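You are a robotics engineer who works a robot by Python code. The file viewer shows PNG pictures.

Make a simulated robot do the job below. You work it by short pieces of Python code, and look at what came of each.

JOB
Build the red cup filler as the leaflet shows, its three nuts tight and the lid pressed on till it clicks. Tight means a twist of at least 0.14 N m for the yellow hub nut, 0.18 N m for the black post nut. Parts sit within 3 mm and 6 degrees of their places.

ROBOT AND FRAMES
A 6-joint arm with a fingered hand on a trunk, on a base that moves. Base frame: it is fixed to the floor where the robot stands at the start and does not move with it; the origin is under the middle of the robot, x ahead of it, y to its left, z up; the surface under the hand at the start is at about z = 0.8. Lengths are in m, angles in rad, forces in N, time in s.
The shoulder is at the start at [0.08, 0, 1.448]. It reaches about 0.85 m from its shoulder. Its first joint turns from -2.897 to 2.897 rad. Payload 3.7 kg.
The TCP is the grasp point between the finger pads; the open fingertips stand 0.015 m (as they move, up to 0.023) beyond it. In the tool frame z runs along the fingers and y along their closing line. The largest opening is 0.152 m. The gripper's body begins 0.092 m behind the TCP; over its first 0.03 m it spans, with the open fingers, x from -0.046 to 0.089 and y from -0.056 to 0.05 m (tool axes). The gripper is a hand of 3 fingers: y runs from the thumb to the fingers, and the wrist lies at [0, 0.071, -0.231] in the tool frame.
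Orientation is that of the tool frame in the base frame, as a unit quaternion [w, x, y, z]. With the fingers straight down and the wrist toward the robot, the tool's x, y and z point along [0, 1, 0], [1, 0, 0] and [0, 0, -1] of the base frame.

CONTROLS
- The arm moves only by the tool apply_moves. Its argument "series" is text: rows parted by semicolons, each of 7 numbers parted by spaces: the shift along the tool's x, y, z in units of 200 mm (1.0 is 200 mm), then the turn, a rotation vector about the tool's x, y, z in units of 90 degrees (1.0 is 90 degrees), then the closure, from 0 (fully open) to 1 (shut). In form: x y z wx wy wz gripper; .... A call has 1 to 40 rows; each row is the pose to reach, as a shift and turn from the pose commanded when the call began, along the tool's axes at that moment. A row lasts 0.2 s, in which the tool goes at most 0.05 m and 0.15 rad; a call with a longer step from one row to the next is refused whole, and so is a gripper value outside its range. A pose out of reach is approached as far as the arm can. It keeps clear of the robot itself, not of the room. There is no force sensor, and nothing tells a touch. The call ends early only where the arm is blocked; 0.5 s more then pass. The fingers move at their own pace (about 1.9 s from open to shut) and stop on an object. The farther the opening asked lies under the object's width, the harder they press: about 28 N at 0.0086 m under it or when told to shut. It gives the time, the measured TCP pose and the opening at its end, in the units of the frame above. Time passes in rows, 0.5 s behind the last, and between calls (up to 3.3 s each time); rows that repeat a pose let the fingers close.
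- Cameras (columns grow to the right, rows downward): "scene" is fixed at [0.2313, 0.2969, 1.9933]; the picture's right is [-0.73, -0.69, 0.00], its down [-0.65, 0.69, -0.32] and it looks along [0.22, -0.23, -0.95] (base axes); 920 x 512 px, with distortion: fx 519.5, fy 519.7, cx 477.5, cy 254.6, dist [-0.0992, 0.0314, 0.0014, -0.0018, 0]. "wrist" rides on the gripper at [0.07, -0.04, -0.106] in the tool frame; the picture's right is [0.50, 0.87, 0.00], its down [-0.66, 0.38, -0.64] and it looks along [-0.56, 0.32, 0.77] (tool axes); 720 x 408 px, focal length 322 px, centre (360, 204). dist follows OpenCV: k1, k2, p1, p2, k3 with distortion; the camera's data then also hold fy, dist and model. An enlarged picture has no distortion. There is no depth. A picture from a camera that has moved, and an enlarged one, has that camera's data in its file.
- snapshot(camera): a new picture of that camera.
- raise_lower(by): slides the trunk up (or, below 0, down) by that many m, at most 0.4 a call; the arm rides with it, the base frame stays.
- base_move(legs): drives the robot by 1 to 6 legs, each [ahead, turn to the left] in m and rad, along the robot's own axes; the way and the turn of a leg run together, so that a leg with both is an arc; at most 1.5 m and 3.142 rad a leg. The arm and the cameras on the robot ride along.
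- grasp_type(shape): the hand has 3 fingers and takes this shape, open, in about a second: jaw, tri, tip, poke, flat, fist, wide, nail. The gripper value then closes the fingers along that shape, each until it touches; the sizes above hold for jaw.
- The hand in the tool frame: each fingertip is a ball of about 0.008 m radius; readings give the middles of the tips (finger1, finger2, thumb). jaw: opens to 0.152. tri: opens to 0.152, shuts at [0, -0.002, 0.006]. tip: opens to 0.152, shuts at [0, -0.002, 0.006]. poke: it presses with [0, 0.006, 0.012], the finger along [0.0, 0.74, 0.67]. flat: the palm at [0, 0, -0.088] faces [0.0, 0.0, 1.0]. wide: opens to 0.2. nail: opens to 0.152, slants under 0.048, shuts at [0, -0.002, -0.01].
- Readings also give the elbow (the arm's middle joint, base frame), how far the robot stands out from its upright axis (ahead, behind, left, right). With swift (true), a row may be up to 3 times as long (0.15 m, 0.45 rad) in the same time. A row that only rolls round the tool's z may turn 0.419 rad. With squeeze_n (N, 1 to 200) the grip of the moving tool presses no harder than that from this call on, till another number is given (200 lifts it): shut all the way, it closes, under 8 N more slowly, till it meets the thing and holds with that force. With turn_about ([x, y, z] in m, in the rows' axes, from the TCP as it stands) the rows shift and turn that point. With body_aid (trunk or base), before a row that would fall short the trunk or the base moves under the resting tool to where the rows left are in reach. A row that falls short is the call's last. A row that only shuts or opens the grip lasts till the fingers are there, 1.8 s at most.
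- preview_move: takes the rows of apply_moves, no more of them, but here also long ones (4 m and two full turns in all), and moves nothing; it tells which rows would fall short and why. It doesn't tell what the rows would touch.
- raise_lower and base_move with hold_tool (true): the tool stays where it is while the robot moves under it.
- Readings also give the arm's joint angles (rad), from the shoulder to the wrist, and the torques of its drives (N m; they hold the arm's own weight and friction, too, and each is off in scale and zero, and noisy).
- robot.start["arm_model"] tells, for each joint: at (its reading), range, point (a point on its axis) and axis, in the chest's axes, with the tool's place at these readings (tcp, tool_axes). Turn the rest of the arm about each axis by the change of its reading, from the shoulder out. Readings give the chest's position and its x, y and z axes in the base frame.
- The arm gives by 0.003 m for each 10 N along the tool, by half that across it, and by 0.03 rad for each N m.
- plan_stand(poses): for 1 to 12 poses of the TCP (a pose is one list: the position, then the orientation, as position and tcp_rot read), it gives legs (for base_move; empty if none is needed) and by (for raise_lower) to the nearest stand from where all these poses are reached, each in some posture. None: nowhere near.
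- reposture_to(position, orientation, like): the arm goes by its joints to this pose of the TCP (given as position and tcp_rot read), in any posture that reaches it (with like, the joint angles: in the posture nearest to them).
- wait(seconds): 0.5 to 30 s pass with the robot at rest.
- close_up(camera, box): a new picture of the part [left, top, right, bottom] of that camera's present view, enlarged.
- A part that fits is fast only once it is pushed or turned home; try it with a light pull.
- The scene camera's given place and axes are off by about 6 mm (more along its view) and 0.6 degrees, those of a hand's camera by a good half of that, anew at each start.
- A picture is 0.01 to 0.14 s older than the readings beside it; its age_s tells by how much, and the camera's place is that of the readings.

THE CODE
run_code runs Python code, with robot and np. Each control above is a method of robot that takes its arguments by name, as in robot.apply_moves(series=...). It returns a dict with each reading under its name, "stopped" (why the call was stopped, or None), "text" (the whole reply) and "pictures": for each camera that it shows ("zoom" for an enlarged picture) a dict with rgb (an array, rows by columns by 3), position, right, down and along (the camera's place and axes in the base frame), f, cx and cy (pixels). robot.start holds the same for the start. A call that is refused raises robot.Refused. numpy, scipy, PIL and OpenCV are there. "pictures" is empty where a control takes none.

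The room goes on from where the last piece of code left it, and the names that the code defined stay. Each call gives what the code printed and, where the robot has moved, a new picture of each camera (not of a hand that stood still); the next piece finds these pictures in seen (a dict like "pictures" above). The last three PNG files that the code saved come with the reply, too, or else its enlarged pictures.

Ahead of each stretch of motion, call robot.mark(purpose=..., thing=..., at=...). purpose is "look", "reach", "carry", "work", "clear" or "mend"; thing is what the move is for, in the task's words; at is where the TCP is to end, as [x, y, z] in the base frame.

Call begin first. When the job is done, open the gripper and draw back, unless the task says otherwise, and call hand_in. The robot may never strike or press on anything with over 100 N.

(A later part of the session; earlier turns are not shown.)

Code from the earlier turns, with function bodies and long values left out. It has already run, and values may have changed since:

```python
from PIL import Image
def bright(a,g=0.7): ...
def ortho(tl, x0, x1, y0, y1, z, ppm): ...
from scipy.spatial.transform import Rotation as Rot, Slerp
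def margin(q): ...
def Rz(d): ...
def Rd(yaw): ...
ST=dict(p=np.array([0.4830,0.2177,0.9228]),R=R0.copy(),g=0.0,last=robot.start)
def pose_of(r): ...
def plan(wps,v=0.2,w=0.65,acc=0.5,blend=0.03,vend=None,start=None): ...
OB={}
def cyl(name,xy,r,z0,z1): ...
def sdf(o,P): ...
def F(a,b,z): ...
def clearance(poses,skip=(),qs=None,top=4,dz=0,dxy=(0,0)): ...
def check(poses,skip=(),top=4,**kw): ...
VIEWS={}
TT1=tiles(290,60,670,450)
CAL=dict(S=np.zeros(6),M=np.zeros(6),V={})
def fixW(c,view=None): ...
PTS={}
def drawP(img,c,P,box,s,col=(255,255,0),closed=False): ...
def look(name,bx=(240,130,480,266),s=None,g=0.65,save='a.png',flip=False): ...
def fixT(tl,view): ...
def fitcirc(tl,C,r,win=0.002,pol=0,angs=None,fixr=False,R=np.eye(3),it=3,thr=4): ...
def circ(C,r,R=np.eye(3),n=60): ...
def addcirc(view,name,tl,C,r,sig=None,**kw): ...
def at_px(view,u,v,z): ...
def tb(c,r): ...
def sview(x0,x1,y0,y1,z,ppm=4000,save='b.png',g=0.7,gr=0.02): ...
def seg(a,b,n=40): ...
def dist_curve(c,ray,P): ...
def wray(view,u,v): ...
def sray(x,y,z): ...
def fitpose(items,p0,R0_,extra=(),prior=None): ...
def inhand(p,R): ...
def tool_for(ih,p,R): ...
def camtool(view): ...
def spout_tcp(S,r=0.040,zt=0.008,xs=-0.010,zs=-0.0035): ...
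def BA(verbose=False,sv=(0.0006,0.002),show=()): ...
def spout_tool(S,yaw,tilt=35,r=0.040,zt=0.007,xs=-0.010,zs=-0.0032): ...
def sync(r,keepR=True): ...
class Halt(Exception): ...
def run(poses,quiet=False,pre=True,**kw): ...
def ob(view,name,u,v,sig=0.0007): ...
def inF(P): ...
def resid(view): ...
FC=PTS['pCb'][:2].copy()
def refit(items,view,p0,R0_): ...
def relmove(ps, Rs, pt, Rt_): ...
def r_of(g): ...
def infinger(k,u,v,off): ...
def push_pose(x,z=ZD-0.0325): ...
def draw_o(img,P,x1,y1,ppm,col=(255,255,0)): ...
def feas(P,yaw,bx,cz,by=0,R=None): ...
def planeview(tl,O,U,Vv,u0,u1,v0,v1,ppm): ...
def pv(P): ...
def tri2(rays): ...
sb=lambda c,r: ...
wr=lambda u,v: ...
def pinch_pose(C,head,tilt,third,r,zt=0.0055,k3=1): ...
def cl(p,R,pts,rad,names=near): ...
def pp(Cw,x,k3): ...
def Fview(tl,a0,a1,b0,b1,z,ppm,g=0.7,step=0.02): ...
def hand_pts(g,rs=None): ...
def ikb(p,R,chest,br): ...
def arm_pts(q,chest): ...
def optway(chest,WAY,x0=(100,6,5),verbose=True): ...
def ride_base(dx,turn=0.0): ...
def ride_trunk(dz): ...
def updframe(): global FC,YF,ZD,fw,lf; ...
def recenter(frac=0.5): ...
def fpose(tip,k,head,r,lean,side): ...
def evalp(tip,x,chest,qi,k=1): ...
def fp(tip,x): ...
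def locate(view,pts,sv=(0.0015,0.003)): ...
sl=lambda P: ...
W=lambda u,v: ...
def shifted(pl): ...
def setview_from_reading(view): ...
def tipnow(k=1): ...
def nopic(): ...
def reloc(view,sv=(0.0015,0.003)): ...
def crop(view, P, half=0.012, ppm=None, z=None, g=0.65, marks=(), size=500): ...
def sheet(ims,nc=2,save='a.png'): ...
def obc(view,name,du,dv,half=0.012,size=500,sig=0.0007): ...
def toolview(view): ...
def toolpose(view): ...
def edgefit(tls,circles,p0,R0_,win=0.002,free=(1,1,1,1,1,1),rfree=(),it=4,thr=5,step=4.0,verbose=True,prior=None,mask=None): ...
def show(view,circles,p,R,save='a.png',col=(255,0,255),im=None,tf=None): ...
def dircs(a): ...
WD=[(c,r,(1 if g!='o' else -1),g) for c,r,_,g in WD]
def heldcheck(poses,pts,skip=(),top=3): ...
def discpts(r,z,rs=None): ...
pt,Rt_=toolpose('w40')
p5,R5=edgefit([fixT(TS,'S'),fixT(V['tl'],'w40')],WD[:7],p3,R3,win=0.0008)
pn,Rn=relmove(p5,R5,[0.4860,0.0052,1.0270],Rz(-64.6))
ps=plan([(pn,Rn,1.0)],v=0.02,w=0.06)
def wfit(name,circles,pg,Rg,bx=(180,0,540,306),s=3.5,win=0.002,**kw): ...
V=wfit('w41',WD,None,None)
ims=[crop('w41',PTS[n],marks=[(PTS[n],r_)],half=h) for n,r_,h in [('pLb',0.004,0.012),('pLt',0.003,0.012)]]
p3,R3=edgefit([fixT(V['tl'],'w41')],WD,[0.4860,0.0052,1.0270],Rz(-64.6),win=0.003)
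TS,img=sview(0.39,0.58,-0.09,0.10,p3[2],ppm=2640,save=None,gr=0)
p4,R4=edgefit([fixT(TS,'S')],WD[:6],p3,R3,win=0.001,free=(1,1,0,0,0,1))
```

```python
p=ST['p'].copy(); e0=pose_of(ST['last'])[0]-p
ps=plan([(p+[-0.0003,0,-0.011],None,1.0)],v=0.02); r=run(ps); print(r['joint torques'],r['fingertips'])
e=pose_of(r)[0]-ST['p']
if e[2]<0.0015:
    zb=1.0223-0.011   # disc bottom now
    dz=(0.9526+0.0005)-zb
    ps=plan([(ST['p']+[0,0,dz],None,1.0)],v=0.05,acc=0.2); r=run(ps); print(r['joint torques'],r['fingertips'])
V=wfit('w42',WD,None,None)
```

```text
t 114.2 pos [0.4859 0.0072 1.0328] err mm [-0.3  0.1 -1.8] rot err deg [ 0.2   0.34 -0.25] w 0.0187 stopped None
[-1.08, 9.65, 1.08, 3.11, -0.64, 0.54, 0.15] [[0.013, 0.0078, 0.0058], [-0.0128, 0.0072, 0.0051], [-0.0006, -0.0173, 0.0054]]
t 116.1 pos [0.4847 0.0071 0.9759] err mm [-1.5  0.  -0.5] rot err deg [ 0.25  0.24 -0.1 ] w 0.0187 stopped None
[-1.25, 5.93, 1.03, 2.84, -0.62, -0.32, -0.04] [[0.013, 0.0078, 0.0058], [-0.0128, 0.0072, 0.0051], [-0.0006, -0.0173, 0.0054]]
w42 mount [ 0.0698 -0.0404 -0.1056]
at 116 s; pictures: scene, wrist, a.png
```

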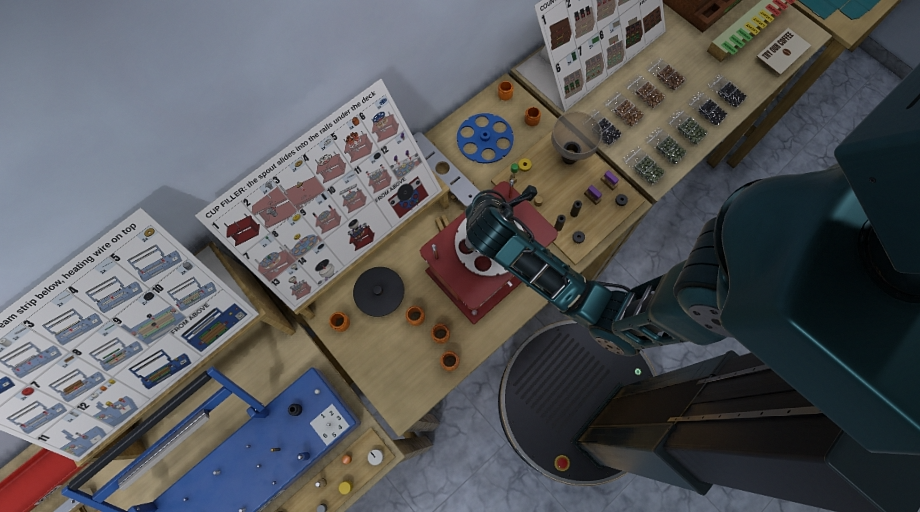

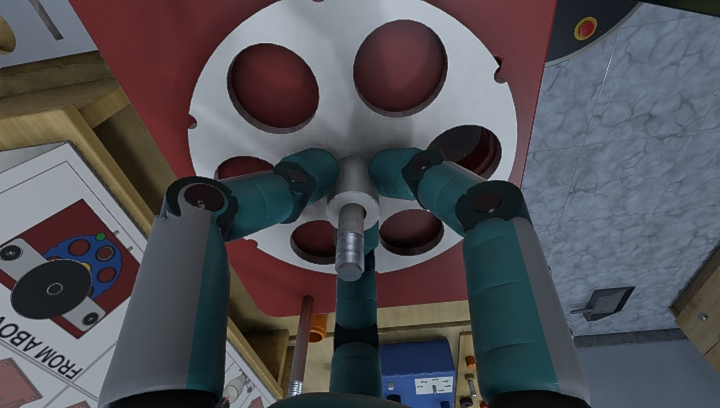

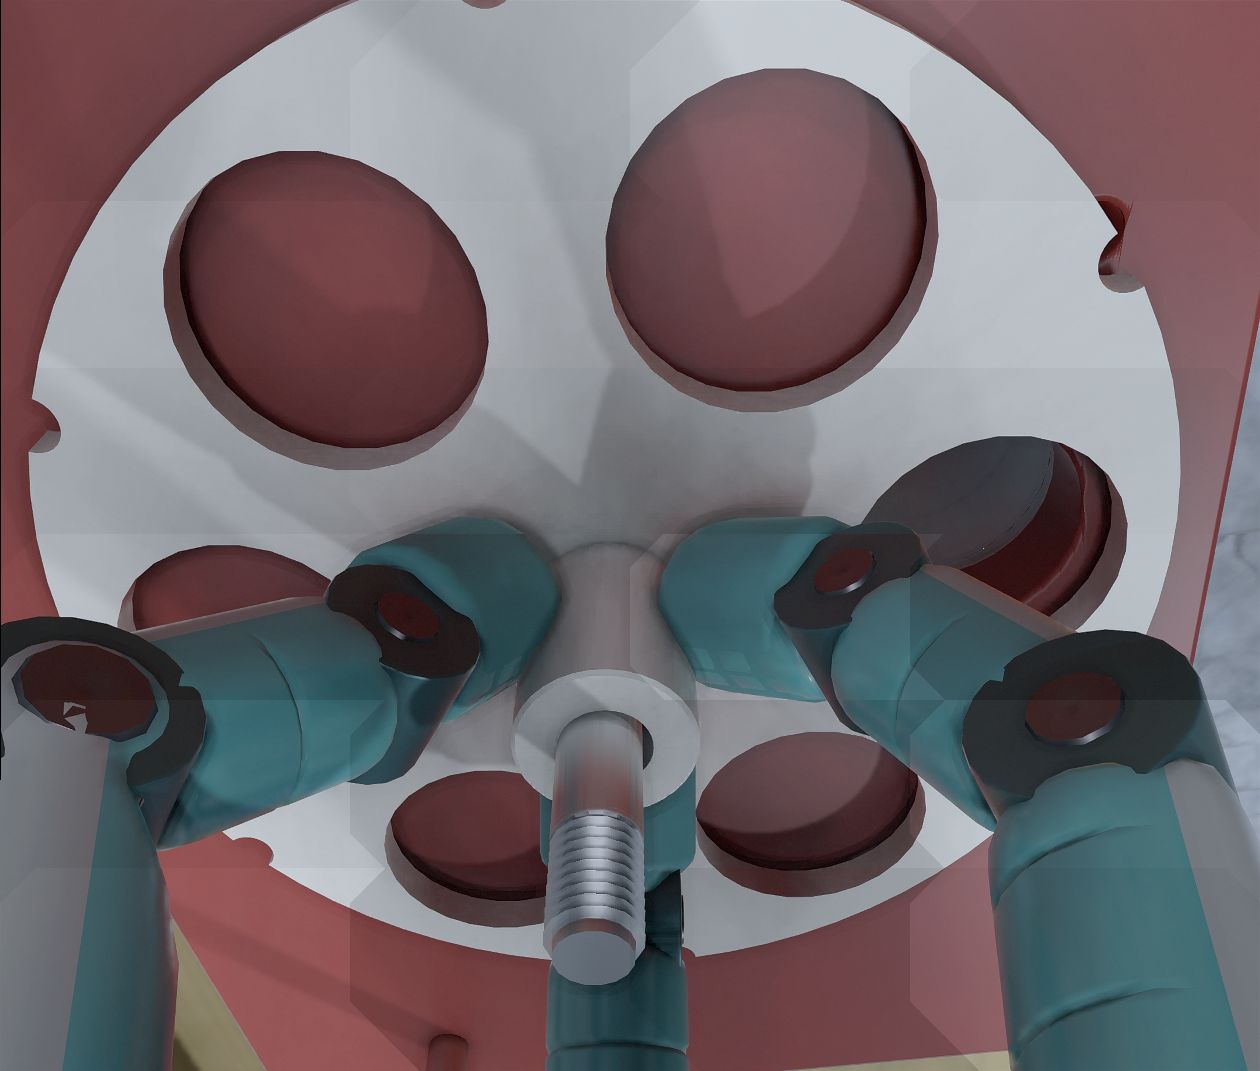

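```python
CAL['V']['w42']=np.zeros(6)
p3,R3=edgefit([fixT(V['tl'],'w42')],WD[:7],[0.4860,0.0052,0.9586],Rz(-64.6),win=0.003); print(toolpose('w42')[0])
TS,img=sview(0.39,0.58,-0.09,0.10,p3[2],ppm=2640,save=None,gr=0)
p4,R4=edgefit([fixT(TS,'S')],WD[:6],[0.4860,0.0052,0.9586],R3,win=0.001,free=(1,1,0,0,0,1))
N=p3+R3@(0.0735*dircs(-90))
ims=[crop('w42',PTS['pinhole'],marks=[(PTS['pinhole'],0.0034),(np.r_[N[:2],0.95],0.003)],half=0.012),crop('w42',N,marks=[(N,0.0032)],half=0.012)]
sheet(ims)
tl,img=sview(0.35,0.56,0.16,0.28,0.839,ppm=5000,save='b.png'); TC=tl
for n in ('cup0','cup1','cup2'):
    print(n,PTS[n]); 
    for r_,pol in ((0.0145,1),(0.0175,0)):
        C,r,fr,sd=fitcirc(fixT(tl,'S'),PTS[n],r_,win=0.002,pol=pol); print('  ',C,r,fr)
```

```text
edges 589 inl 0.97 p [0.4865 0.0057 0.9592] tilt [-0.08  0.31] ang -65.02 {}
[0.4856 0.0076 0.9763]
edges 206 inl 0.80 p [0.4857 0.005  0.9586] tilt [-0.08  0.31] ang -64.95 {}
cup0 [0.3935 0.2337 0.8378]
   [0.3921 0.233  0.8378] 0.01490127777777778 1.0
   [0.3921 0.233  0.8378] 0.01490123768327415 1.0
cup1 [0.4504 0.2039 0.8378]
   [0.4498 0.2039 0.8378] 0.014918500000000001 1.0
   [0.4498 0.2039 0.8378] 0.01641307618031012 1.0
cup2 [0.5212 0.2137 0.8378]
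   [0.5204 0.2145 0.8378] 0.01489638888888889 1.0
   [0.5213 0.2148 0.8378] 0.015634349401449626 0.675
at 116 s; pictures: a.png, b.png
```

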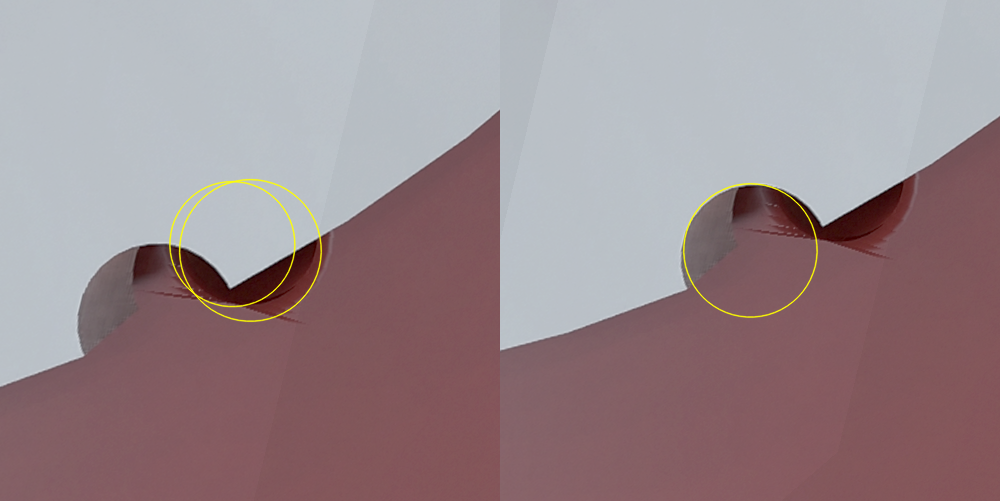

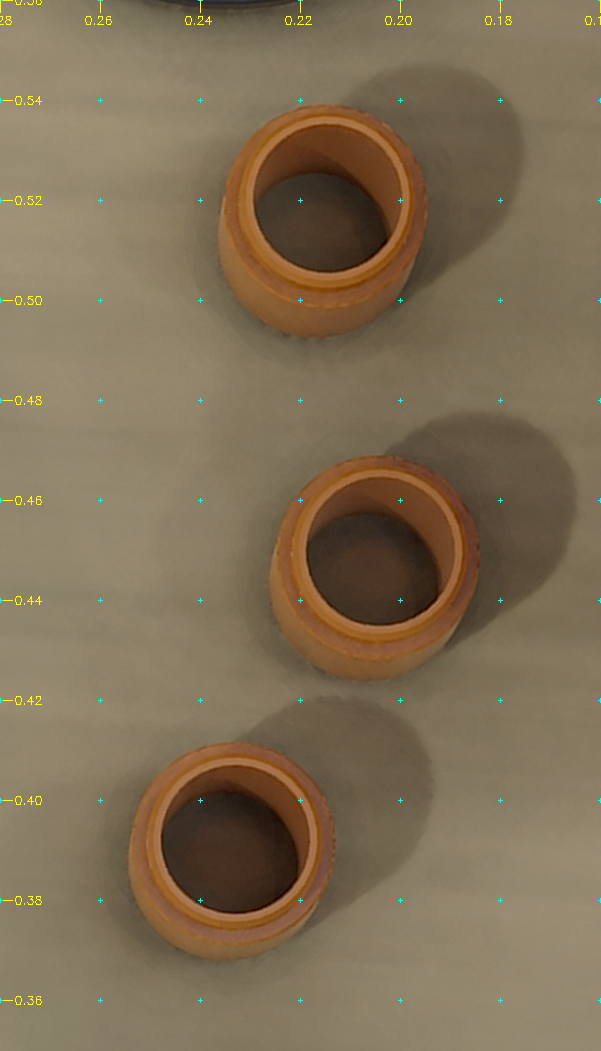

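```python
for n in ['cup0','cup1','cup2','cup3','cup4','cup5','deck','wallL','postC','postL','lid','hopper','leaflet','shelf']: print(n,OB[n][:3])
nopic()
```

```text
cup0 ('c', array([0.396, 0.233, 0.82 ]), array([0.021, 0.02 ]))
cup1 ('c', array([0.452, 0.197, 0.82 ]), array([0.021, 0.02 ]))
cup2 ('c', array([0.523, 0.208, 0.82 ]), array([0.021, 0.02 ]))
cup3 ('c', array([0.638, 0.337, 0.82 ]), array([0.021, 0.02 ]))
cup4 ('c', array([ 0.685, -0.372,  0.82 ]), array([0.021, 0.02 ]))
cup5 ('c', array([ 0.79 , -0.383,  0.82 ]), array([0.021, 0.02 ]))
deck ('b', array([0.4887, 0.0053, 0.9434]), array([0.0878, 0.125 , 0.007 ]))
wallL ('b', array([0.5232, 0.1069, 0.872 ]), array([0.05 , 0.01 , 0.066]))
postC ('c', array([0.4862, 0.0055, 0.9842]), array([0.005 , 0.0342]))
postL ('c', array([0.5442, 0.1063, 0.9877]), array([0.004 , 0.0377]))
lid ('c', array([0.6272, 0.2326, 0.805 ]), array([0.06 , 0.005]))
hopper ('c', array([ 0.5293, -0.3421,  0.91  ]), array([0.06, 0.04]))
leaflet ('b', array([0.7557, 0.1782, 1.0354]), array([0.002, 0.21 , 0.151]))
shelf ('b', array([0.7741, 0.1725, 0.894 ]), array([0.1   , 0.225 , 0.0062]))
at 116 s; pictures: x.png
```

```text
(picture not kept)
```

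```python
CUP={}
for n in ('cup0','cup1','cup2','cup3','cup4','cup5'):
    P=PTS[n]; tl,_=sview(P[0]-0.03,P[0]+0.03,P[1]-0.03,P[1]+0.03,0.8385,save=None)
    C,r,fr,sd=fitcirc(fixT(tl,'S'),np.r_[P[:2],0.8388],0.0149,win=0.002,pol=1); CUP[n]=C; cyl(n,C[:2],0.0205,0.7988,0.8388); print(n,C,r,fr)
cyl('wdisc',FC,0.074,0.9526,0.9586); cyl('whub',FC,0.011,0.9586,0.9866)
def best_yaw(P,bx,cz,gs,skip=(),yaws=None,zs=(0,0.03,0.06,0.1,0.14,0.18),R=None,show=True):
    az=np.degrees(np.arctan2(P[1],P[0]-bx)); out=[]
    for y in (yaws if yaws is not None else np.arange(np.round(az/5)*5+45,az+186,5)):
        worst=(1,'');mm=9
        for dz in zs:
            p=np.array(P)+[0,0,dz]; ok,q=feas(p,y,bx,cz)
            if not ok: mm=-1;break
            mm=min(mm,margin(q)); A,ra=arm_pts(q,[bx,0,cz])
            for g in gs:
                pts,rad,nm=hand_pts(g); PP=np.r_[pts@Rd(y).T+p,A]; rr=np.r_[rad,ra]; nm=nm+['forearm']*8
                for n,o in OB.items():
                    if n in skip: continue
                    d=sdf(o,PP)-rr
                    if d.min()<worst[0]: worst=(d.min(),n+':'+nm[d.argmin()])
        if mm>0: out.append((y,worst[0],worst[1],mm))
    if show: print('  ',' | '.join('%d %.0f %s'%(y,d*1000,n) for y,d,n,m in out))
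    return out
for n in ('cup0','cup1','cup2'):
    for cz in (1.474,):
        print(n,cz); best_yaw(np.r_[CUP[n][:2],0.835],0.068,cz,(0.62,0.74),skip=(n,'table'))
nopic()
```

```text
cup0 [0.392  0.2331 0.8388] 0.014884277777777778 1.0
cup1 [0.4495 0.204  0.8388] 0.0149125 1.0
cup2 [0.5201 0.2145 0.8388] 0.014900444444444444 1.0
cup3 [0.6357 0.3438 0.8388] 0.0148815 1.0
cup4 [ 0.6761 -0.3631  0.8388] 0.014840104274387204 0.9916666666666667
cup5 [ 0.7823 -0.3747  0.8388] 0.014854722222222222 1.0
cup0 1.474
   150 -6 cup1:f2.0 | 155 -6 cup1:f2.0 | 160 -9 deck:cam | 165 -8 deck:cam | 170 -6 deck:cam | 175 -2 deck:cam | 180 2 deck:cam | 185 7 deck:cam | 190 10 cup1:f2.0 | 195 14 cup1:f2.0 | 200 17 cup1:f2.0 | 205 21 cup1:f2.0 | 210 24 cup1:f2.0
cup1 1.474
   135 -12 deck:cam | 140 -12 deck:cam | 145 -12 deck:cam | 150 -12 deck:cam | 155 -12 deck:cam | 160 -12 deck:cam | 165 -12 deck:cam | 170 -12 deck:cam | 175 -12 deck:cam | 180 -12 deck:cam | 185 -12 deck:cam | 190 -11 deck:cam | 195 -6 deck:cam | 200 -6 cup0:f1.0
cup2 1.474
   120 -12 deck:cam | 125 -12 deck:cam | 130 -12 deck:cam | 135 -12 deck:cam | 140 -12 deck:cam | 145 -12 deck:cam | 150 -12 deck:cam | 155 -12 deck:cam | 160 -12 deck:cam | 165 -12 deck:cam | 170 -12 deck:cam | 175 -10 deck:cam | 180 -6 deck:cam | 185 -2 deck:cam | 190 4 deck:cam | 195 9 deck:cam | 200 13 deck:f0.2
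at 116 s; pictures: x.png
```

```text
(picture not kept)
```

```python
for n,sk in (('cup0',()),('cup1',('cup0',)),('cup2',('cup0','cup1'))):
    for cz in (1.474,1.45,1.43,1.41):
        print(n,cz); az=np.degrees(np.arctan2(CUP[n][1],CUP[n][0]-0.068))
        best_yaw(np.r_[CUP[n][:2],0.835],0.068,cz,(0.62,0.74),skip=(n,'table')+sk,zs=(0,0.025,0.05),yaws=[y for y in np.arange(60,221,5) if y<125 or y>185])
HOLE=[np.r_[FC+0.05*dircs(-4.6+60*k)[:2],0.9526] for k in range(6)]
for cz in (1.474,1.45,1.43,1.41):
    print(cz,[[y for y in (125,137,145,153) if all(feas(HOLE[k]+[0,0,dz],y,0.068,cz)[0] for dz in (0.036,0.095))] for k in range(6)])
nopic()
```

```text
cup0 1.474
   110 15 cup1:f2.0 | 115 11 cup1:f2.0 | 120 8 cup1:f2.0 | 190 10 cup1:f2.0 | 195 14 cup1:f2.0 | 200 17 cup1:f2.0 | 205 21 cup1:f2.0 | 210 24 cup1:f2.0 | 215 25 cup1:f0.0
cup0 1.45
   120 8 cup1:f2.0 | 190 10 cup1:f2.0 | 195 14 cup1:f2.0 | 200 17 cup1:f2.0 | 205 21 cup1:f2.0 | 210 24 cup1:f2.0 | 215 25 cup1:f0.0
cup0 1.43
   190 10 cup1:f2.0 | 195 14 cup1:f2.0 | 200 17 cup1:f2.0 | 205 21 cup1:f2.0 | 210 24 cup1:f2.0 | 215 25 cup1:f0.0
cup0 1.41
   190 10 cup1:f2.0 | 195 14 cup1:f2.0 | 200 17 cup1:f2.0 | 205 21 cup1:f2.0 | 210 24 cup1:f2.0 | 215 25 cup1:f0.0
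cup1 1.474
   95 -2 deck:f2.2 | 100 -1 deck:f2.2 | 105 1 deck:f2.2 | 110 3 deck:f2.2 | 115 -3 deck:cam | 120 -9 deck:cam | 190 -11 deck:cam | 195 -6 deck:cam | 200 -2 deck:f0.2 | 205 -2 deck:f0.2
cup1 1.45
   105 1 deck:f2.2 | 110 3 deck:f2.2 | 115 -3 deck:cam | 120 -9 deck:cam | 190 -11 deck:cam | 195 -6 deck:cam | 200 -2 deck:f0.2 | 205 -2 deck:f0.2
cup1 1.43
   110 3 deck:f2.2 | 115 -3 deck:cam | 120 -9 deck:cam | 190 -11 deck:cam | 195 -6 deck:cam | 200 -2 deck:f0.2 | 205 -2 deck:f0.2
cup1 1.41
   120 -9 deck:cam | 190 -11 deck:cam | 195 -6 deck:cam | 200 -2 deck:f0.2 | 205 -2 deck:f0.2
cup2 1.474
   110 -5 deck:cam | 115 -9 deck:cam | 120 -12 deck:cam | 190 4 deck:cam | 195 9 deck:cam | 200 13 deck:f0.2
cup2 1.45
   90 13 deck:f2.2 | 95 11 deck:cam | 100 5 deck:cam | 105 -0 deck:cam | 110 -5 deck:cam | 115 -9 deck:cam | 120 -12 deck:cam | 190 4 deck:cam | 195 9 deck:cam | 200 13 deck:f0.2
cup2 1.43
   90 13 deck:f2.2 | 95 11 deck:cam | 100 5 deck:cam | 105 -0 deck:cam | 110 -5 deck:cam | 115 -9 deck:cam | 120 -12 deck:cam | 190 4 deck:cam | 195 9 deck:cam | 200 13 deck:f0.2
cup2 1.41
   100 5 deck:cam | 105 -0 deck:cam | 110 -5 deck:cam | 115 -9 deck:cam | 120 -12 deck:cam | 190 4 deck:cam | 195 9 deck:cam | 200 13 deck:f0.2
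1.474 [[125, 137, 145, 153], [125, 137, 145, 153], [125, 137, 145, 153], [125, 137, 145, 153], [125, 137, 145, 153], [125, 137, 145, 153]]
1.45 [[125, 137, 145, 153], [125, 137, 145, 153], [137, 145, 153], [137, 145, 153], [125, 137, 145, 153], [125, 137, 145, 153]]
1.43 [[125, 137, 145, 153], [137, 145, 153], [145, 153], [145, 153], [137, 145, 153], [125, 137, 145, 153]]
1.41 [[137, 145, 153], [145, 153], [], [], [145, 153], [137, 145, 153]]
at 116 s; pictures: x.png
```

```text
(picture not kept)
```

```python
def dense(ps,n=3,start=None):
    out=[]; a=start or (ST['p'],ST['R'],ST['g'])
    for b in ps:
        w=Rot.from_matrix(a[1].T@b[1]).as_rotvec()
        for t in np.arange(1,n+1)/n: out.append((a[0]*(1-t)+b[0]*t,a[1]@Rot.from_rotvec(w*t).as_matrix(),a[2]*(1-t)+b[2]*t))
        a=b
    return out
def chk(ps,skip=(),top=4,start=None,**kw): return check(dense(ps,start=start),skip,top,**kw)
p=ST['p']+[0,0,-0.0005]; R=Rz(0.55)@ST['R']; g1=0.72; GC=0.62
G0=np.r_[CUP['cup0'][:2],0.831]
rel=[(p,R,1.0),(p,R,g1)]
way=plan([(np.r_[p[:2],1.05],None,g1),(np.array([0.42,0.18,1.03]),Rd(180),0.66),(G0+[-0.005,0.012,0.10],Rd(203),GC),(G0+[0,0,0.03],Rd(205),GC),(G0,Rd(205),GC,0.07)],v=0.22,start=rel[-1],blend=0.025)
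chk(way,skip=('wdisc','whub'),top=6,start=rel[-1]); print(len(way))
for cz in (1.474,):
  for y in (90,95,100,105):
    G=np.r_[CUP['cup1'][:2],0.831]; st=(G+[0,0.045,0.16],Rd(y+10),GC)
    w=plan([(G+[0,0.03,0.06],Rd(y),GC),(G+[0,0,0.025],Rd(y),GC),(G,Rd(y),GC)],start=st,blend=0.012,v=0.1)
    print(y,[feas(a[0],np.degrees(np.arctan2(a[1][1,1],a[1][0,1])),0.068,cz)[0] for a in w]); clearance(dense(w,start=st),('cup0','table'),None,4)
nopic()
```

```text
rows 51 ik err 0.0000 margin 0.24 end q [-0.84 -0.06  1.5  -0.36 -0.82 -2.57] max dq 0.05
clear: cup0 8mm(f0.0,row 46), postC 12mm(f2.0,row 6), deck 15mm(f1.0,row 0), table 18mm(f0.0,row 50), cup1 21mm(f2.0,row 50), railL 30mm(f1.0,row 0)
17
90 [np.False_, np.False_, np.False_, np.False_, np.False_, np.True_, np.True_, np.True_, np.True_, np.True_]
clear: cup2 1mm(f1.1,row 29), cup1 7mm(f2.0,row 25), deck 14mm(f2.2,row 23), wallL 21mm(f2.2,row 26)
95 [np.False_, np.False_, np.False_, np.False_, np.False_, np.True_, np.True_, np.True_, np.True_, np.True_]
clear: cup2 4mm(f1.1,row 29), cup1 7mm(f2.0,row 25), deck 14mm(f2.2,row 23), wallL 18mm(f2.2,row 26)
100 [np.False_, np.False_, np.False_, np.False_, np.True_, np.True_, np.True_, np.True_, np.True_, np.True_]
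clear: cup1 7mm(f2.0,row 25), cup2 8mm(f1.1,row 29), wallL 15mm(f2.2,row 26), deck 15mm(f2.2,row 23)
105 [np.False_, np.False_, np.False_, np.True_, np.True_, np.True_, np.True_, np.True_, np.True_, np.True_]
clear: cup1 7mm(f2.0,row 25), deck 10mm(cam,row 29), cup2 13mm(f1.1,row 29), wallL 14mm(f2.2,row 26)
at 116 s; pictures: x.png
```

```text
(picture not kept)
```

```python
robot.mark(purpose='clear',thing='white disc',at=[float(v) for v in F(0,0,1.05)])
r=run([rel[0],rel[0],rel[1]])
robot.mark(purpose='reach',thing='orange cup 1',at=[float(v) for v in G0])
r=run(way)
img=look('c0a',(240,100,480,290),s=4.5,save='a.png')
TS,img=sview(0.39,0.58,-0.09,0.10,0.9586,ppm=4000,save='b.png',gr=0)
pD,RD=edgefit([fixT(TS,'S')],WD[:6],[0.4860,0.0052,0.9586],Rz(-4.6),win=0.001,free=(1,1,0,0,0,1))
```

```text
t 117.8 pos [0.4847 0.0067 0.9754] err mm [-1.5 -0.4 -0.5] rot err deg [ 0.25  0.25 -0.14] w 0.0432 stopped None
t 121.5 pos [0.39   0.2352 0.8302] err mm [-2.   2.1 -0.8] rot err deg [ 0.08  0.76 -0.5 ] w 0.0567 stopped None
c0a mount [ 0.0699 -0.0399 -0.1048]
edges 540 inl 0.96 p [0.4856 0.0051 0.9586] tilt [0. 0.] ang -4.31 {}
at 122 s; pictures: scene, wrist, a.png, b.png
```

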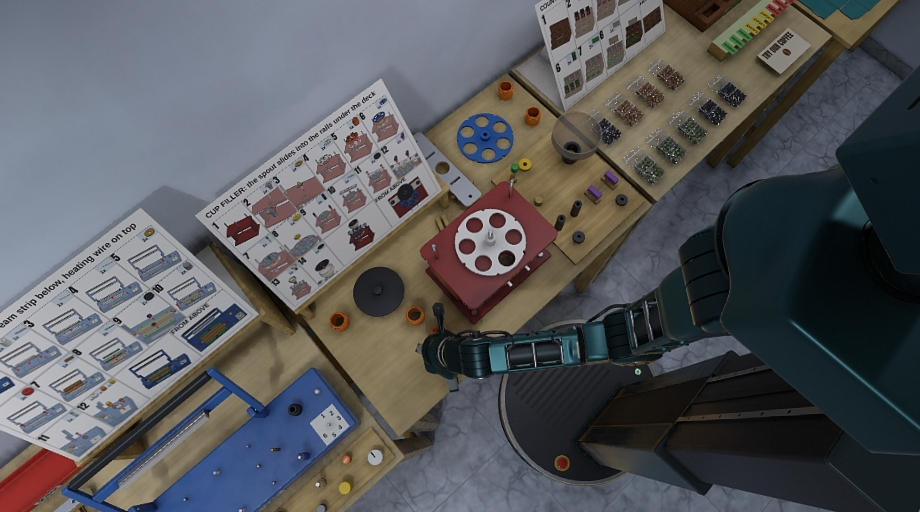

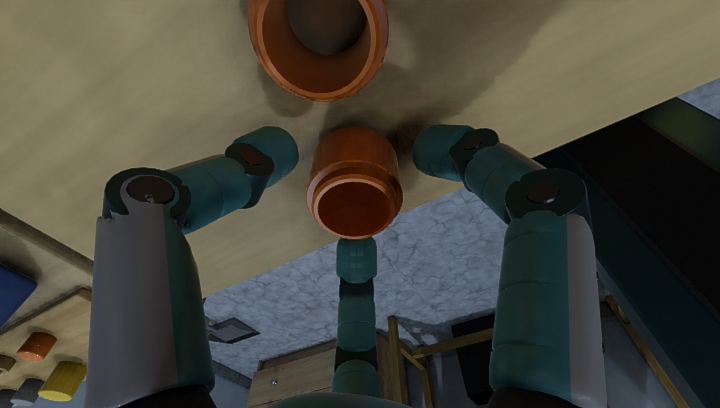

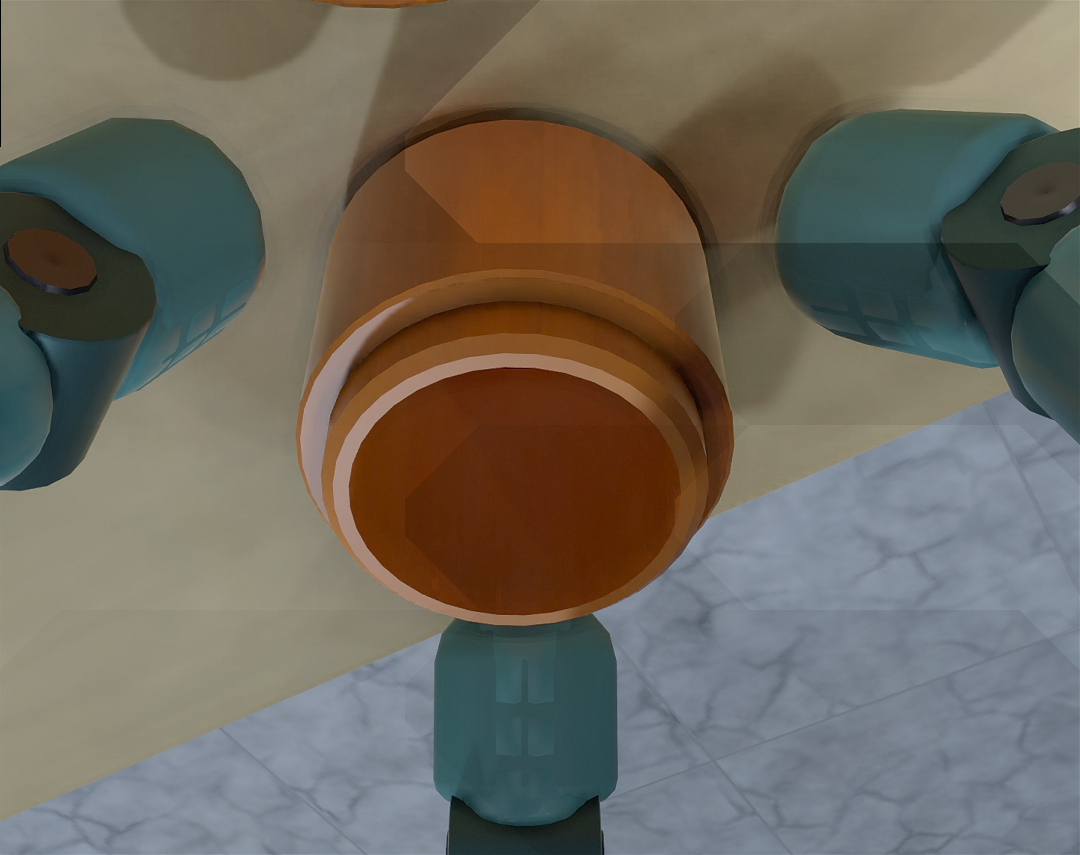

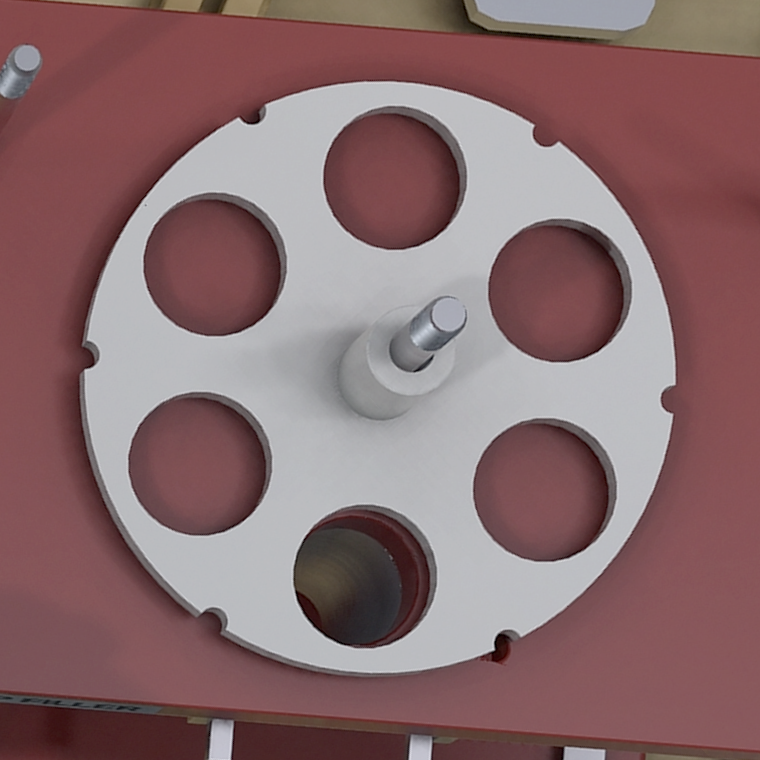

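```python
tl=fixT(VIEWS['c0a']['tl'],'c0a'); pt,Rt_=toolpose('c0a')
CM0=[(np.array([0,0,0.04]),0.0149,1,'i')]
pc,Rc_=edgefit([tl],CM0,np.r_[CUP['cup0'][:2],0.7988],np.eye(3),free=(1,1,1,0,0,0),win=0.003)
print('tool',pt,'cup-tool',((pc-pt)*1000).round(1))
# radial profile on the near side
hd=205+120
im=VIEWS['c0a']['img'].copy(); V=VIEWS['c0a']; c=fixW(V['c'],'c0a')
for z,r_ in [(0.04,0.0164),(0.0385,0.0175),(0.034,0.0175),(0.034,0.0205),(0.006,0.0205)]: drawP(im,c,circ(pc+[0,0,z],r_),V['bx'],V['s'],(0,255,255))
Image.fromarray(im).save('a.png')
Image.fromarray(Fview(fixT(TT1,'S'),-0.1,0.1,-0.13,0.13,0.9496,3500)).save('b.png')
```

```text
edges 90 inl 1.00 p [0.3919 0.235  0.7999] tilt [0. 0.] ang 0.00 {}
tool [0.3896 0.2359 0.8298] cup-tool [  2.3  -0.9 -29.9]
at 122 s; pictures: a.png, b.png
```

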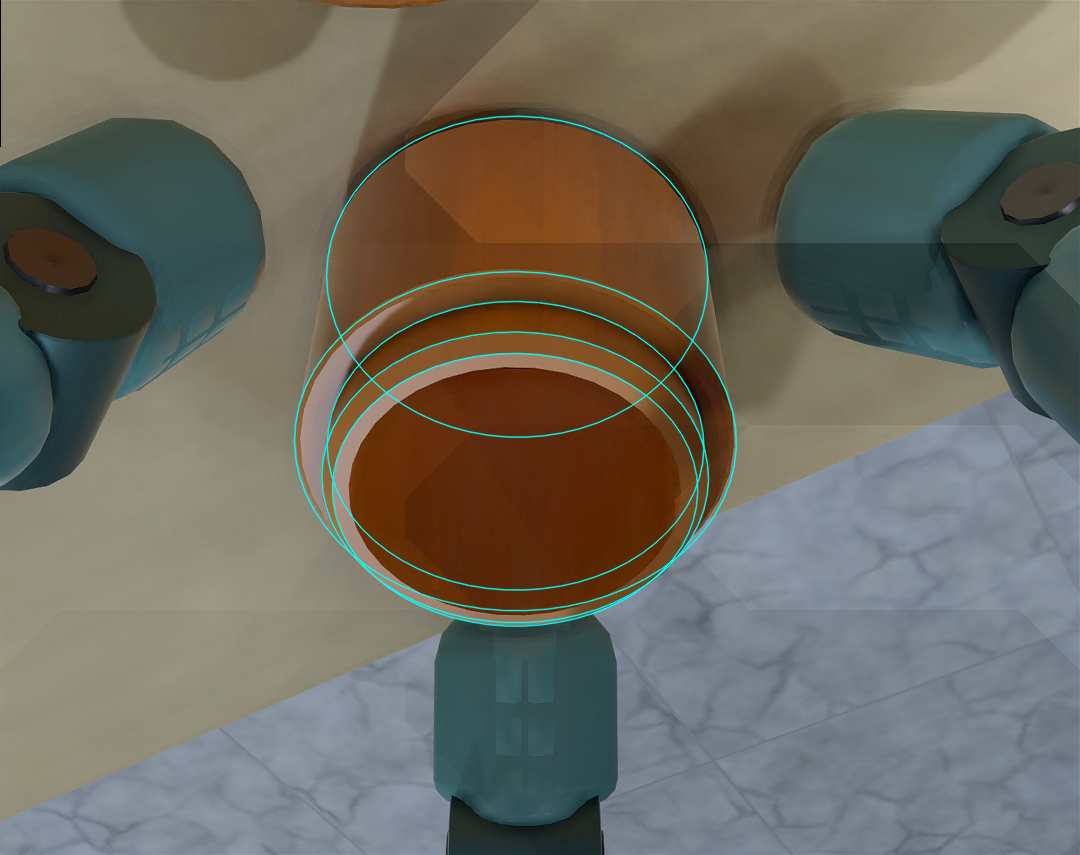

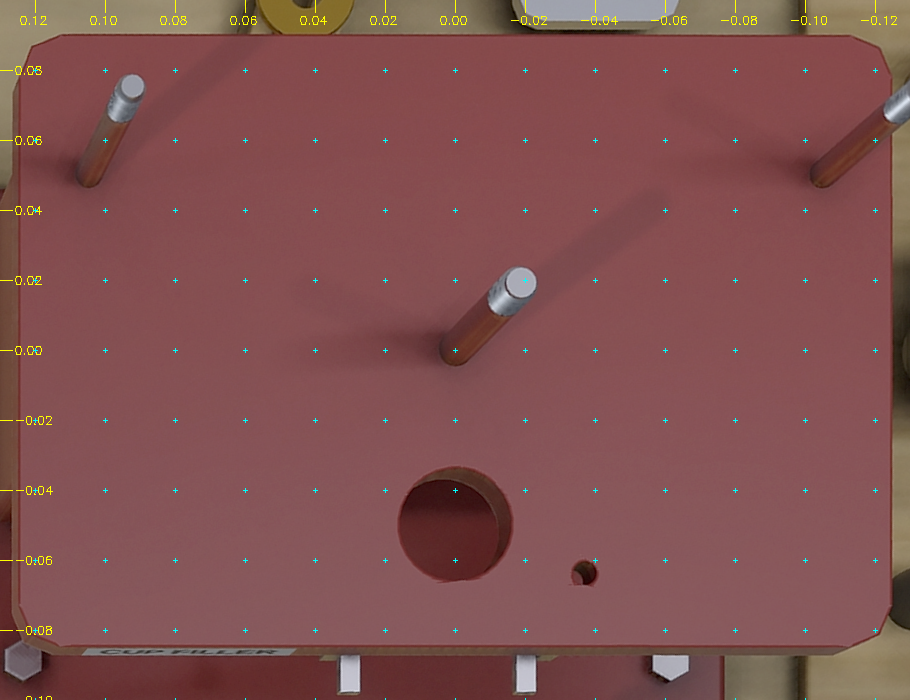

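```python
def cupmodel(pc,Rc_,campos):
    d=Rc_.T@(campos-pc); h=np.degrees(np.arctan2(d[1],d[0]))
    return [(np.array([0,0,0.04]),0.0149,1,'i'),(np.array([0,0,0.0066]),0.0205,0,'l',h+np.arange(-40,41,2.0))]
def fitcup(view,pg,Rg=np.eye(3),upright=False,win=0.003):
    tl=fixT(VIEWS[view]['tl'],view); cm=cupmodel(pg,Rg,tl[0]['position'])
    p,R=edgefit([tl],cm[:1],pg,Rg,free=(1,1,1,0,0,0),win=win,verbose=upright)
    if upright: return p,R
    # pivot at the top rim, so tilt and shift come apart
    cm2=[(c-[0,0,0.04],*rest) for c,*rest in cm]
    p,R=edgefit([tl],cm2,p+R@[0,0,0.04],R,free=(1,1,1,1,1,0),win=0.0015,it=5)
    return p-R@[0,0,0.04],R
print(fitcup('c0a',pc)[0],pc)
d=pc-pt; d[2]=0
pg=ST['p']+d; Rg=ST['R']
robot.mark(purpose='reach',thing='orange cup 1',at=[float(v) for v in pg])
r=run([(pg,Rg,0.66),(pg,Rg,1.0)],squeeze_n=12); print(r['fingertips'])
look('c0b',(240,100,480,290),s=4.5,save='a.png'); pt,Rt_=toolpose('c0b')
pc,Rc_=fitcup('c0b',pc); print('in hand',(Rt_.T@(pc-pt)*1000).round(1))
```

```text
edges 131 inl 1.00 p [0.3917 0.2351 0.8397] tilt [ 0.14 -0.17] ang 0.00 {}
[0.3917 0.2353 0.7997] [0.3919 0.235  0.7999]
t 123.4 pos [0.3935 0.2343 0.8299] err mm [-0.8  2.1 -1.1] rot err deg [ 0.11  0.61 -0.5 ] w 0.0367 stopped None
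[[0.0224, 0.0129, 0.0056], [-0.0229, 0.0135, 0.0067], [-0.0003, -0.0258, 0.0055]]
c0b mount [ 0.0693 -0.0406 -0.105 ]
edges 131 inl 1.00 p [0.3929 0.2366 0.8399] tilt [ 0.33 -0.07] ang 0.00 {}
in hand [-1.  -0.3 29.8]
at 123 s; pictures: scene, wrist, a.png
```

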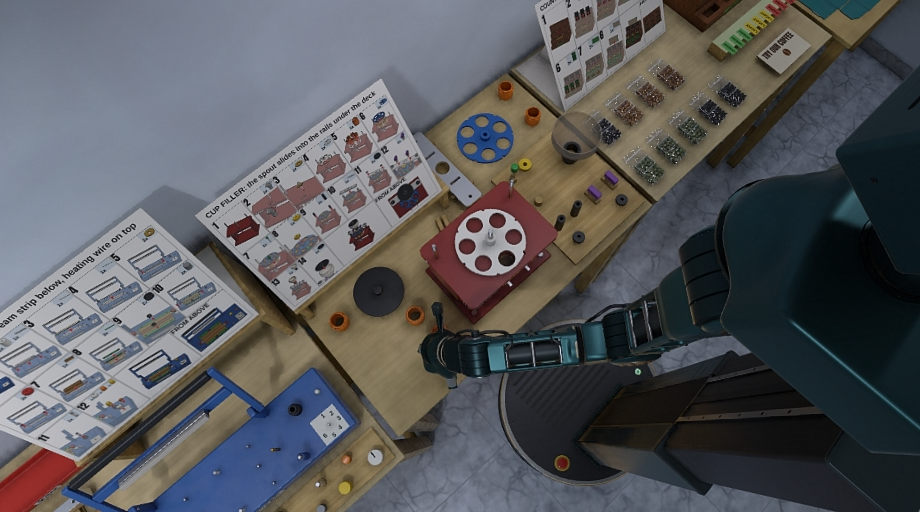

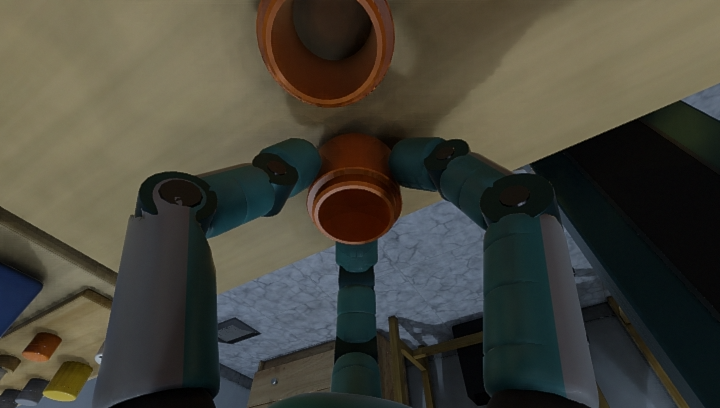

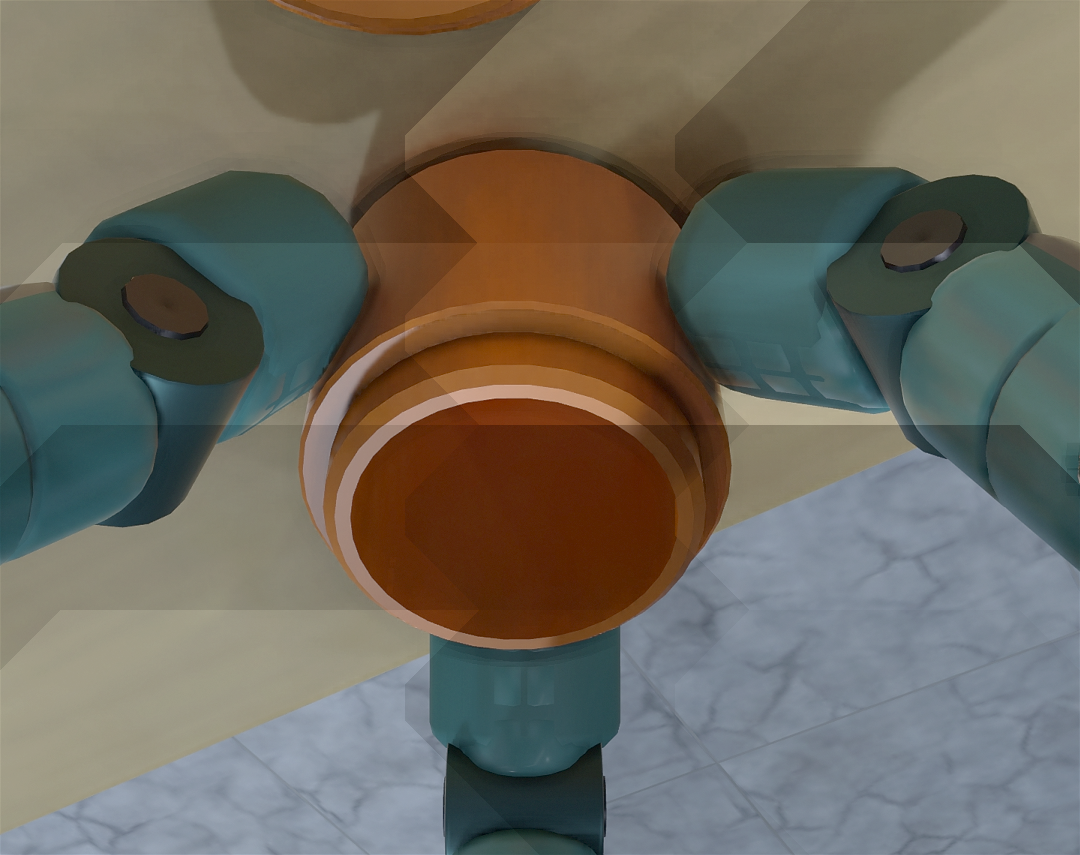

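```python
def holes(): return [pD+RD@(0.05*dircs(60*k)) for k in range(6)]
def cuppts(h): return np.vstack([circ([0,0,h-z],r_,n=24) for z,r_ in ((0,0.0175),(0,0.008),(0.006,0.0205),(0.02,0.0205),(0.034,0.0205))])
def inhand_of(view,p,R):
    pt,Rt_=toolpose(view); return Rt_.T@(p-pt),Rt_.T@R
def place_pose(ih,P,yaw):
    # tool pose with the held part upright at P, the tool near this yaw
    R=Rd(yaw); ax=R@ih[1][:,2]; w=np.cross(ax,[0,0,1]); R=Rot.from_rotvec(w).as_matrix()@R
    return np.array(P)-R@ih[0],R
IH=inhand_of('c0b',pc,Rc_); OB.pop('cup0')
H=holes()[1]; pp_,Rp=place_pose(IH,H+[0,0,0.005],145); p=ST['p'].copy()
ps=plan([(p+[0,0,0.05],None,1.0,0.15),(np.array([0.40,0.225,1.0]),Rd(188),1.0),(np.array([0.44,0.14,1.055]),Rd(165),1.0),(pp_+[0,0,0.055],Rp,1.0),(pp_,Rp,1.0,0.12)],v=0.22,blend=0.025)
chk(ps,skip=('table',),top=5); heldcheck(ps,cuppts(IH[0][2]),skip=('table',),top=4); print(len(ps))
nopic()
```

```text
rows 45 ik err 0.0000 margin 0.24 end q [-0.26  0.1   1.93 -0.51 -1.55 -2.38] max dq 0.06
clear: postC 10mm(f0.1,row 44), whub 15mm(f0.1,row 44), postL 16mm(f1.2,row 44), cup1 23mm(f2.1,row 0), wdisc 26mm(f2.0,row 44)
held: wdisc 5mm(row 14), deck 13mm(row 14), whub 17mm(row 14), cup1 21mm(row 1)
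15
at 123 s; pictures: x.png
```

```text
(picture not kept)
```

```python
robot.mark(purpose='carry',thing='orange cup 1',at=[float(v) for v in pp_-[0,0,0.011]])
r=run(ps)
def aim_cup(name,k,bx=(180,0,540,306)):
    look(name,bx,s=3.5,save=None); pt,Rt_=toolpose(name); tl=fixT(VIEWS[name]['tl'],name)
    pc,Rc_=fitcup(name,pt+Rt_@IH[0],Rt_@IH[1])
    free_=[c for i,c in enumerate(WD[:6]) if i not in FILLED]+[WD[6]]
    pw,Rw=edgefit([tl],free_,pD,RD,win=0.003,free=(1,1,1,0,0,1),it=5)
    H=pw+Rw@(0.05*dircs(60*k)); im=show(name,WD[:7],pw,Rw,save=None); show(name,[(np.array([0,0,z]),r_) for z,r_ in((0.04,0.0149),(0.0066,0.0205),(0,0.0164))],pc,Rc_,col=(0,255,255),im=im)
    print('cup bottom - hole mm',((pc-H)*1000).round(1),'cup tilt',np.degrees(Rc_[:2,2]).round(1),'view off',((pw-pD)*1000).round(1))
    return pc,Rc_,H
FILLED=[]
pc,Rc_,H=aim_cup('c0c',1)
```

```text
t 126.9 pos [0.5133 0.0463 0.9942] err mm [0.3 0.7 0.8] rot err deg [ 0.03  0.41 -0.07] w 0.0368 stopped None
c0c mount [ 0.0687 -0.0401 -0.1049]
edges 131 inl 1.00 p [0.5159 0.0489 1.0043] tilt [0.6  0.51] ang -59.82 {}
edges 301 inl 0.93 p [0.4881 0.0067 0.9577] tilt [0. 0.] ang -4.44 {}
cup bottom - hole mm [-1.   0.7  6.6] cup tilt [0.6 0.5] view off [ 2.6  1.6 -0.9]
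at 127 s; pictures: scene, wrist, a.png
```

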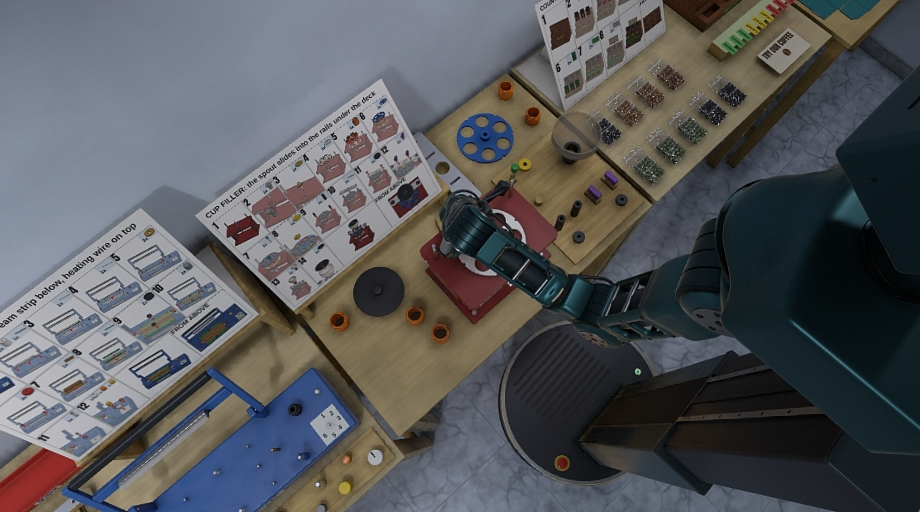

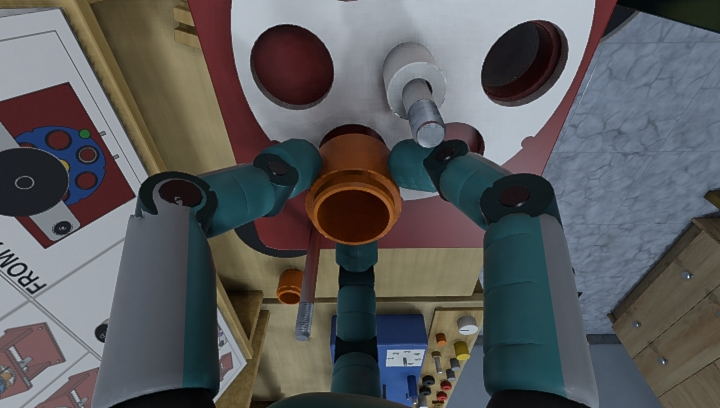

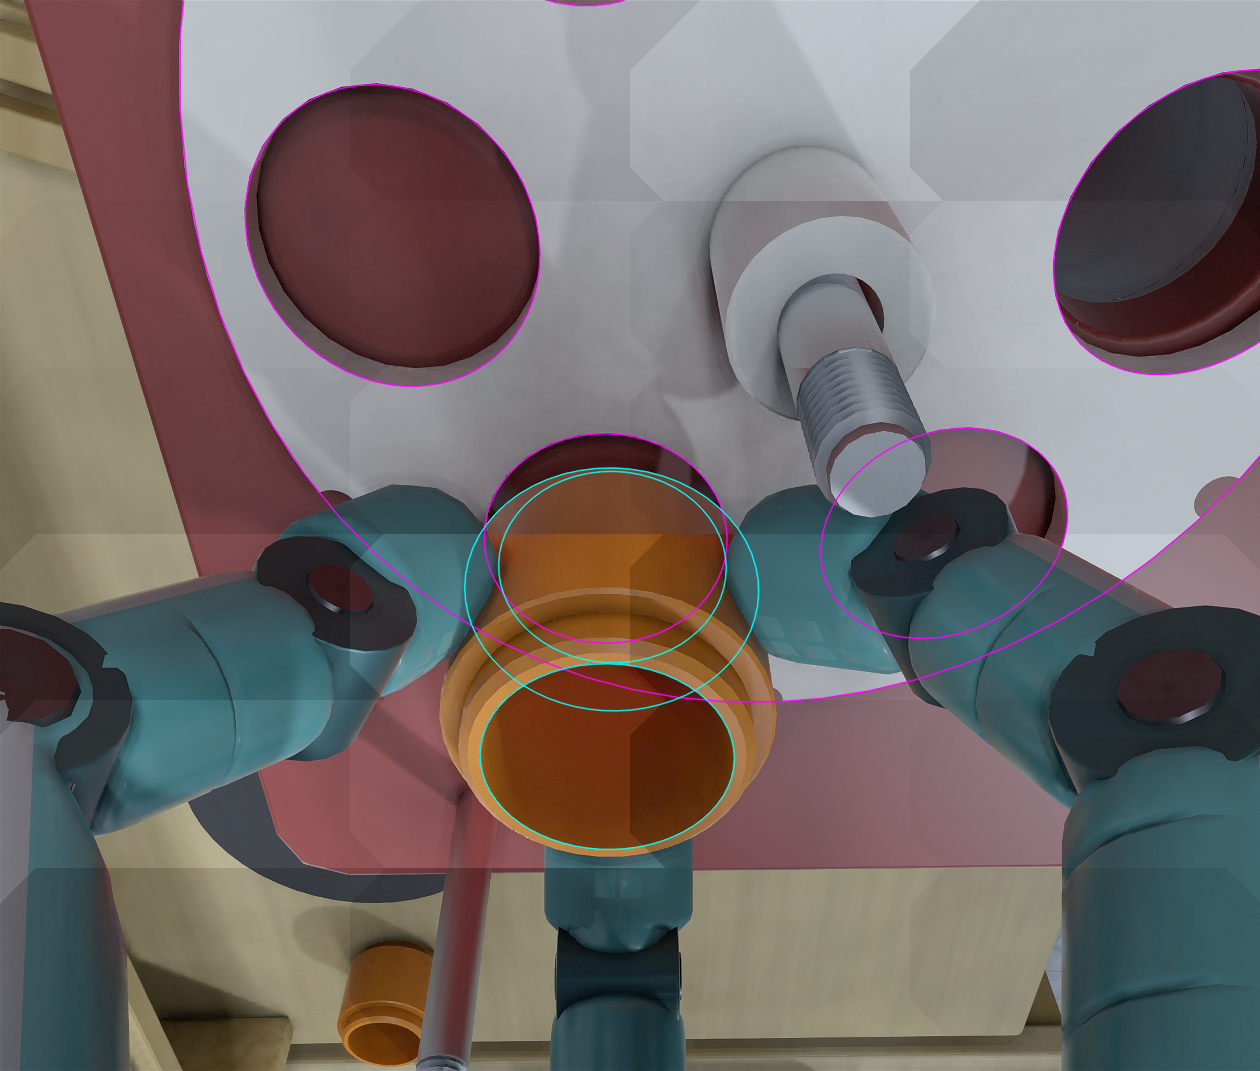

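```python
def seat_cup(pc,H,gain=0.7,short=0.0008):
    d=H-pc; p=ST['p'].copy(); dxy=np.r_[d[:2]*gain,0]; dz=d[2]-0.006+short
    ps=plan([(p+dxy+[0,0,min(0,d[2]+0.003)],None,1.0,0.02),(p+dxy+[0,0,dz],None,1.0,0.02)],v=0.02,blend=0.002)
    r=run(ps); print(len(ps),r['joint torques'])
seat_cup(pc,H)
pc,Rc_,H=aim_cup('c0d',1)
```

```text
t 127.7 pos [0.5137 0.0448 0.9821] err mm [ 0.  -0.4  0.5] rot err deg [ 0.03  0.41 -0.07] w 0.0372 stopped None
3 [-1.1, 9.26, 1.31, 3.24, -0.63, 0.47, 0.13]
c0d mount [ 0.0699 -0.0385 -0.1067]
edges 131 inl 1.00 p [0.514  0.0471 0.994 ] tilt [0.5  0.11] ang -59.75 {}
edges 299 inl 0.93 p [0.4858 0.0061 0.9593] tilt [0. 0.] ang -4.43 {}
cup bottom - hole mm [-0.4 -0.4 -5.3] cup tilt [0.5 0.1] view off [0.2 1.  0.7]
at 128 s; pictures: scene, wrist, a.png
```

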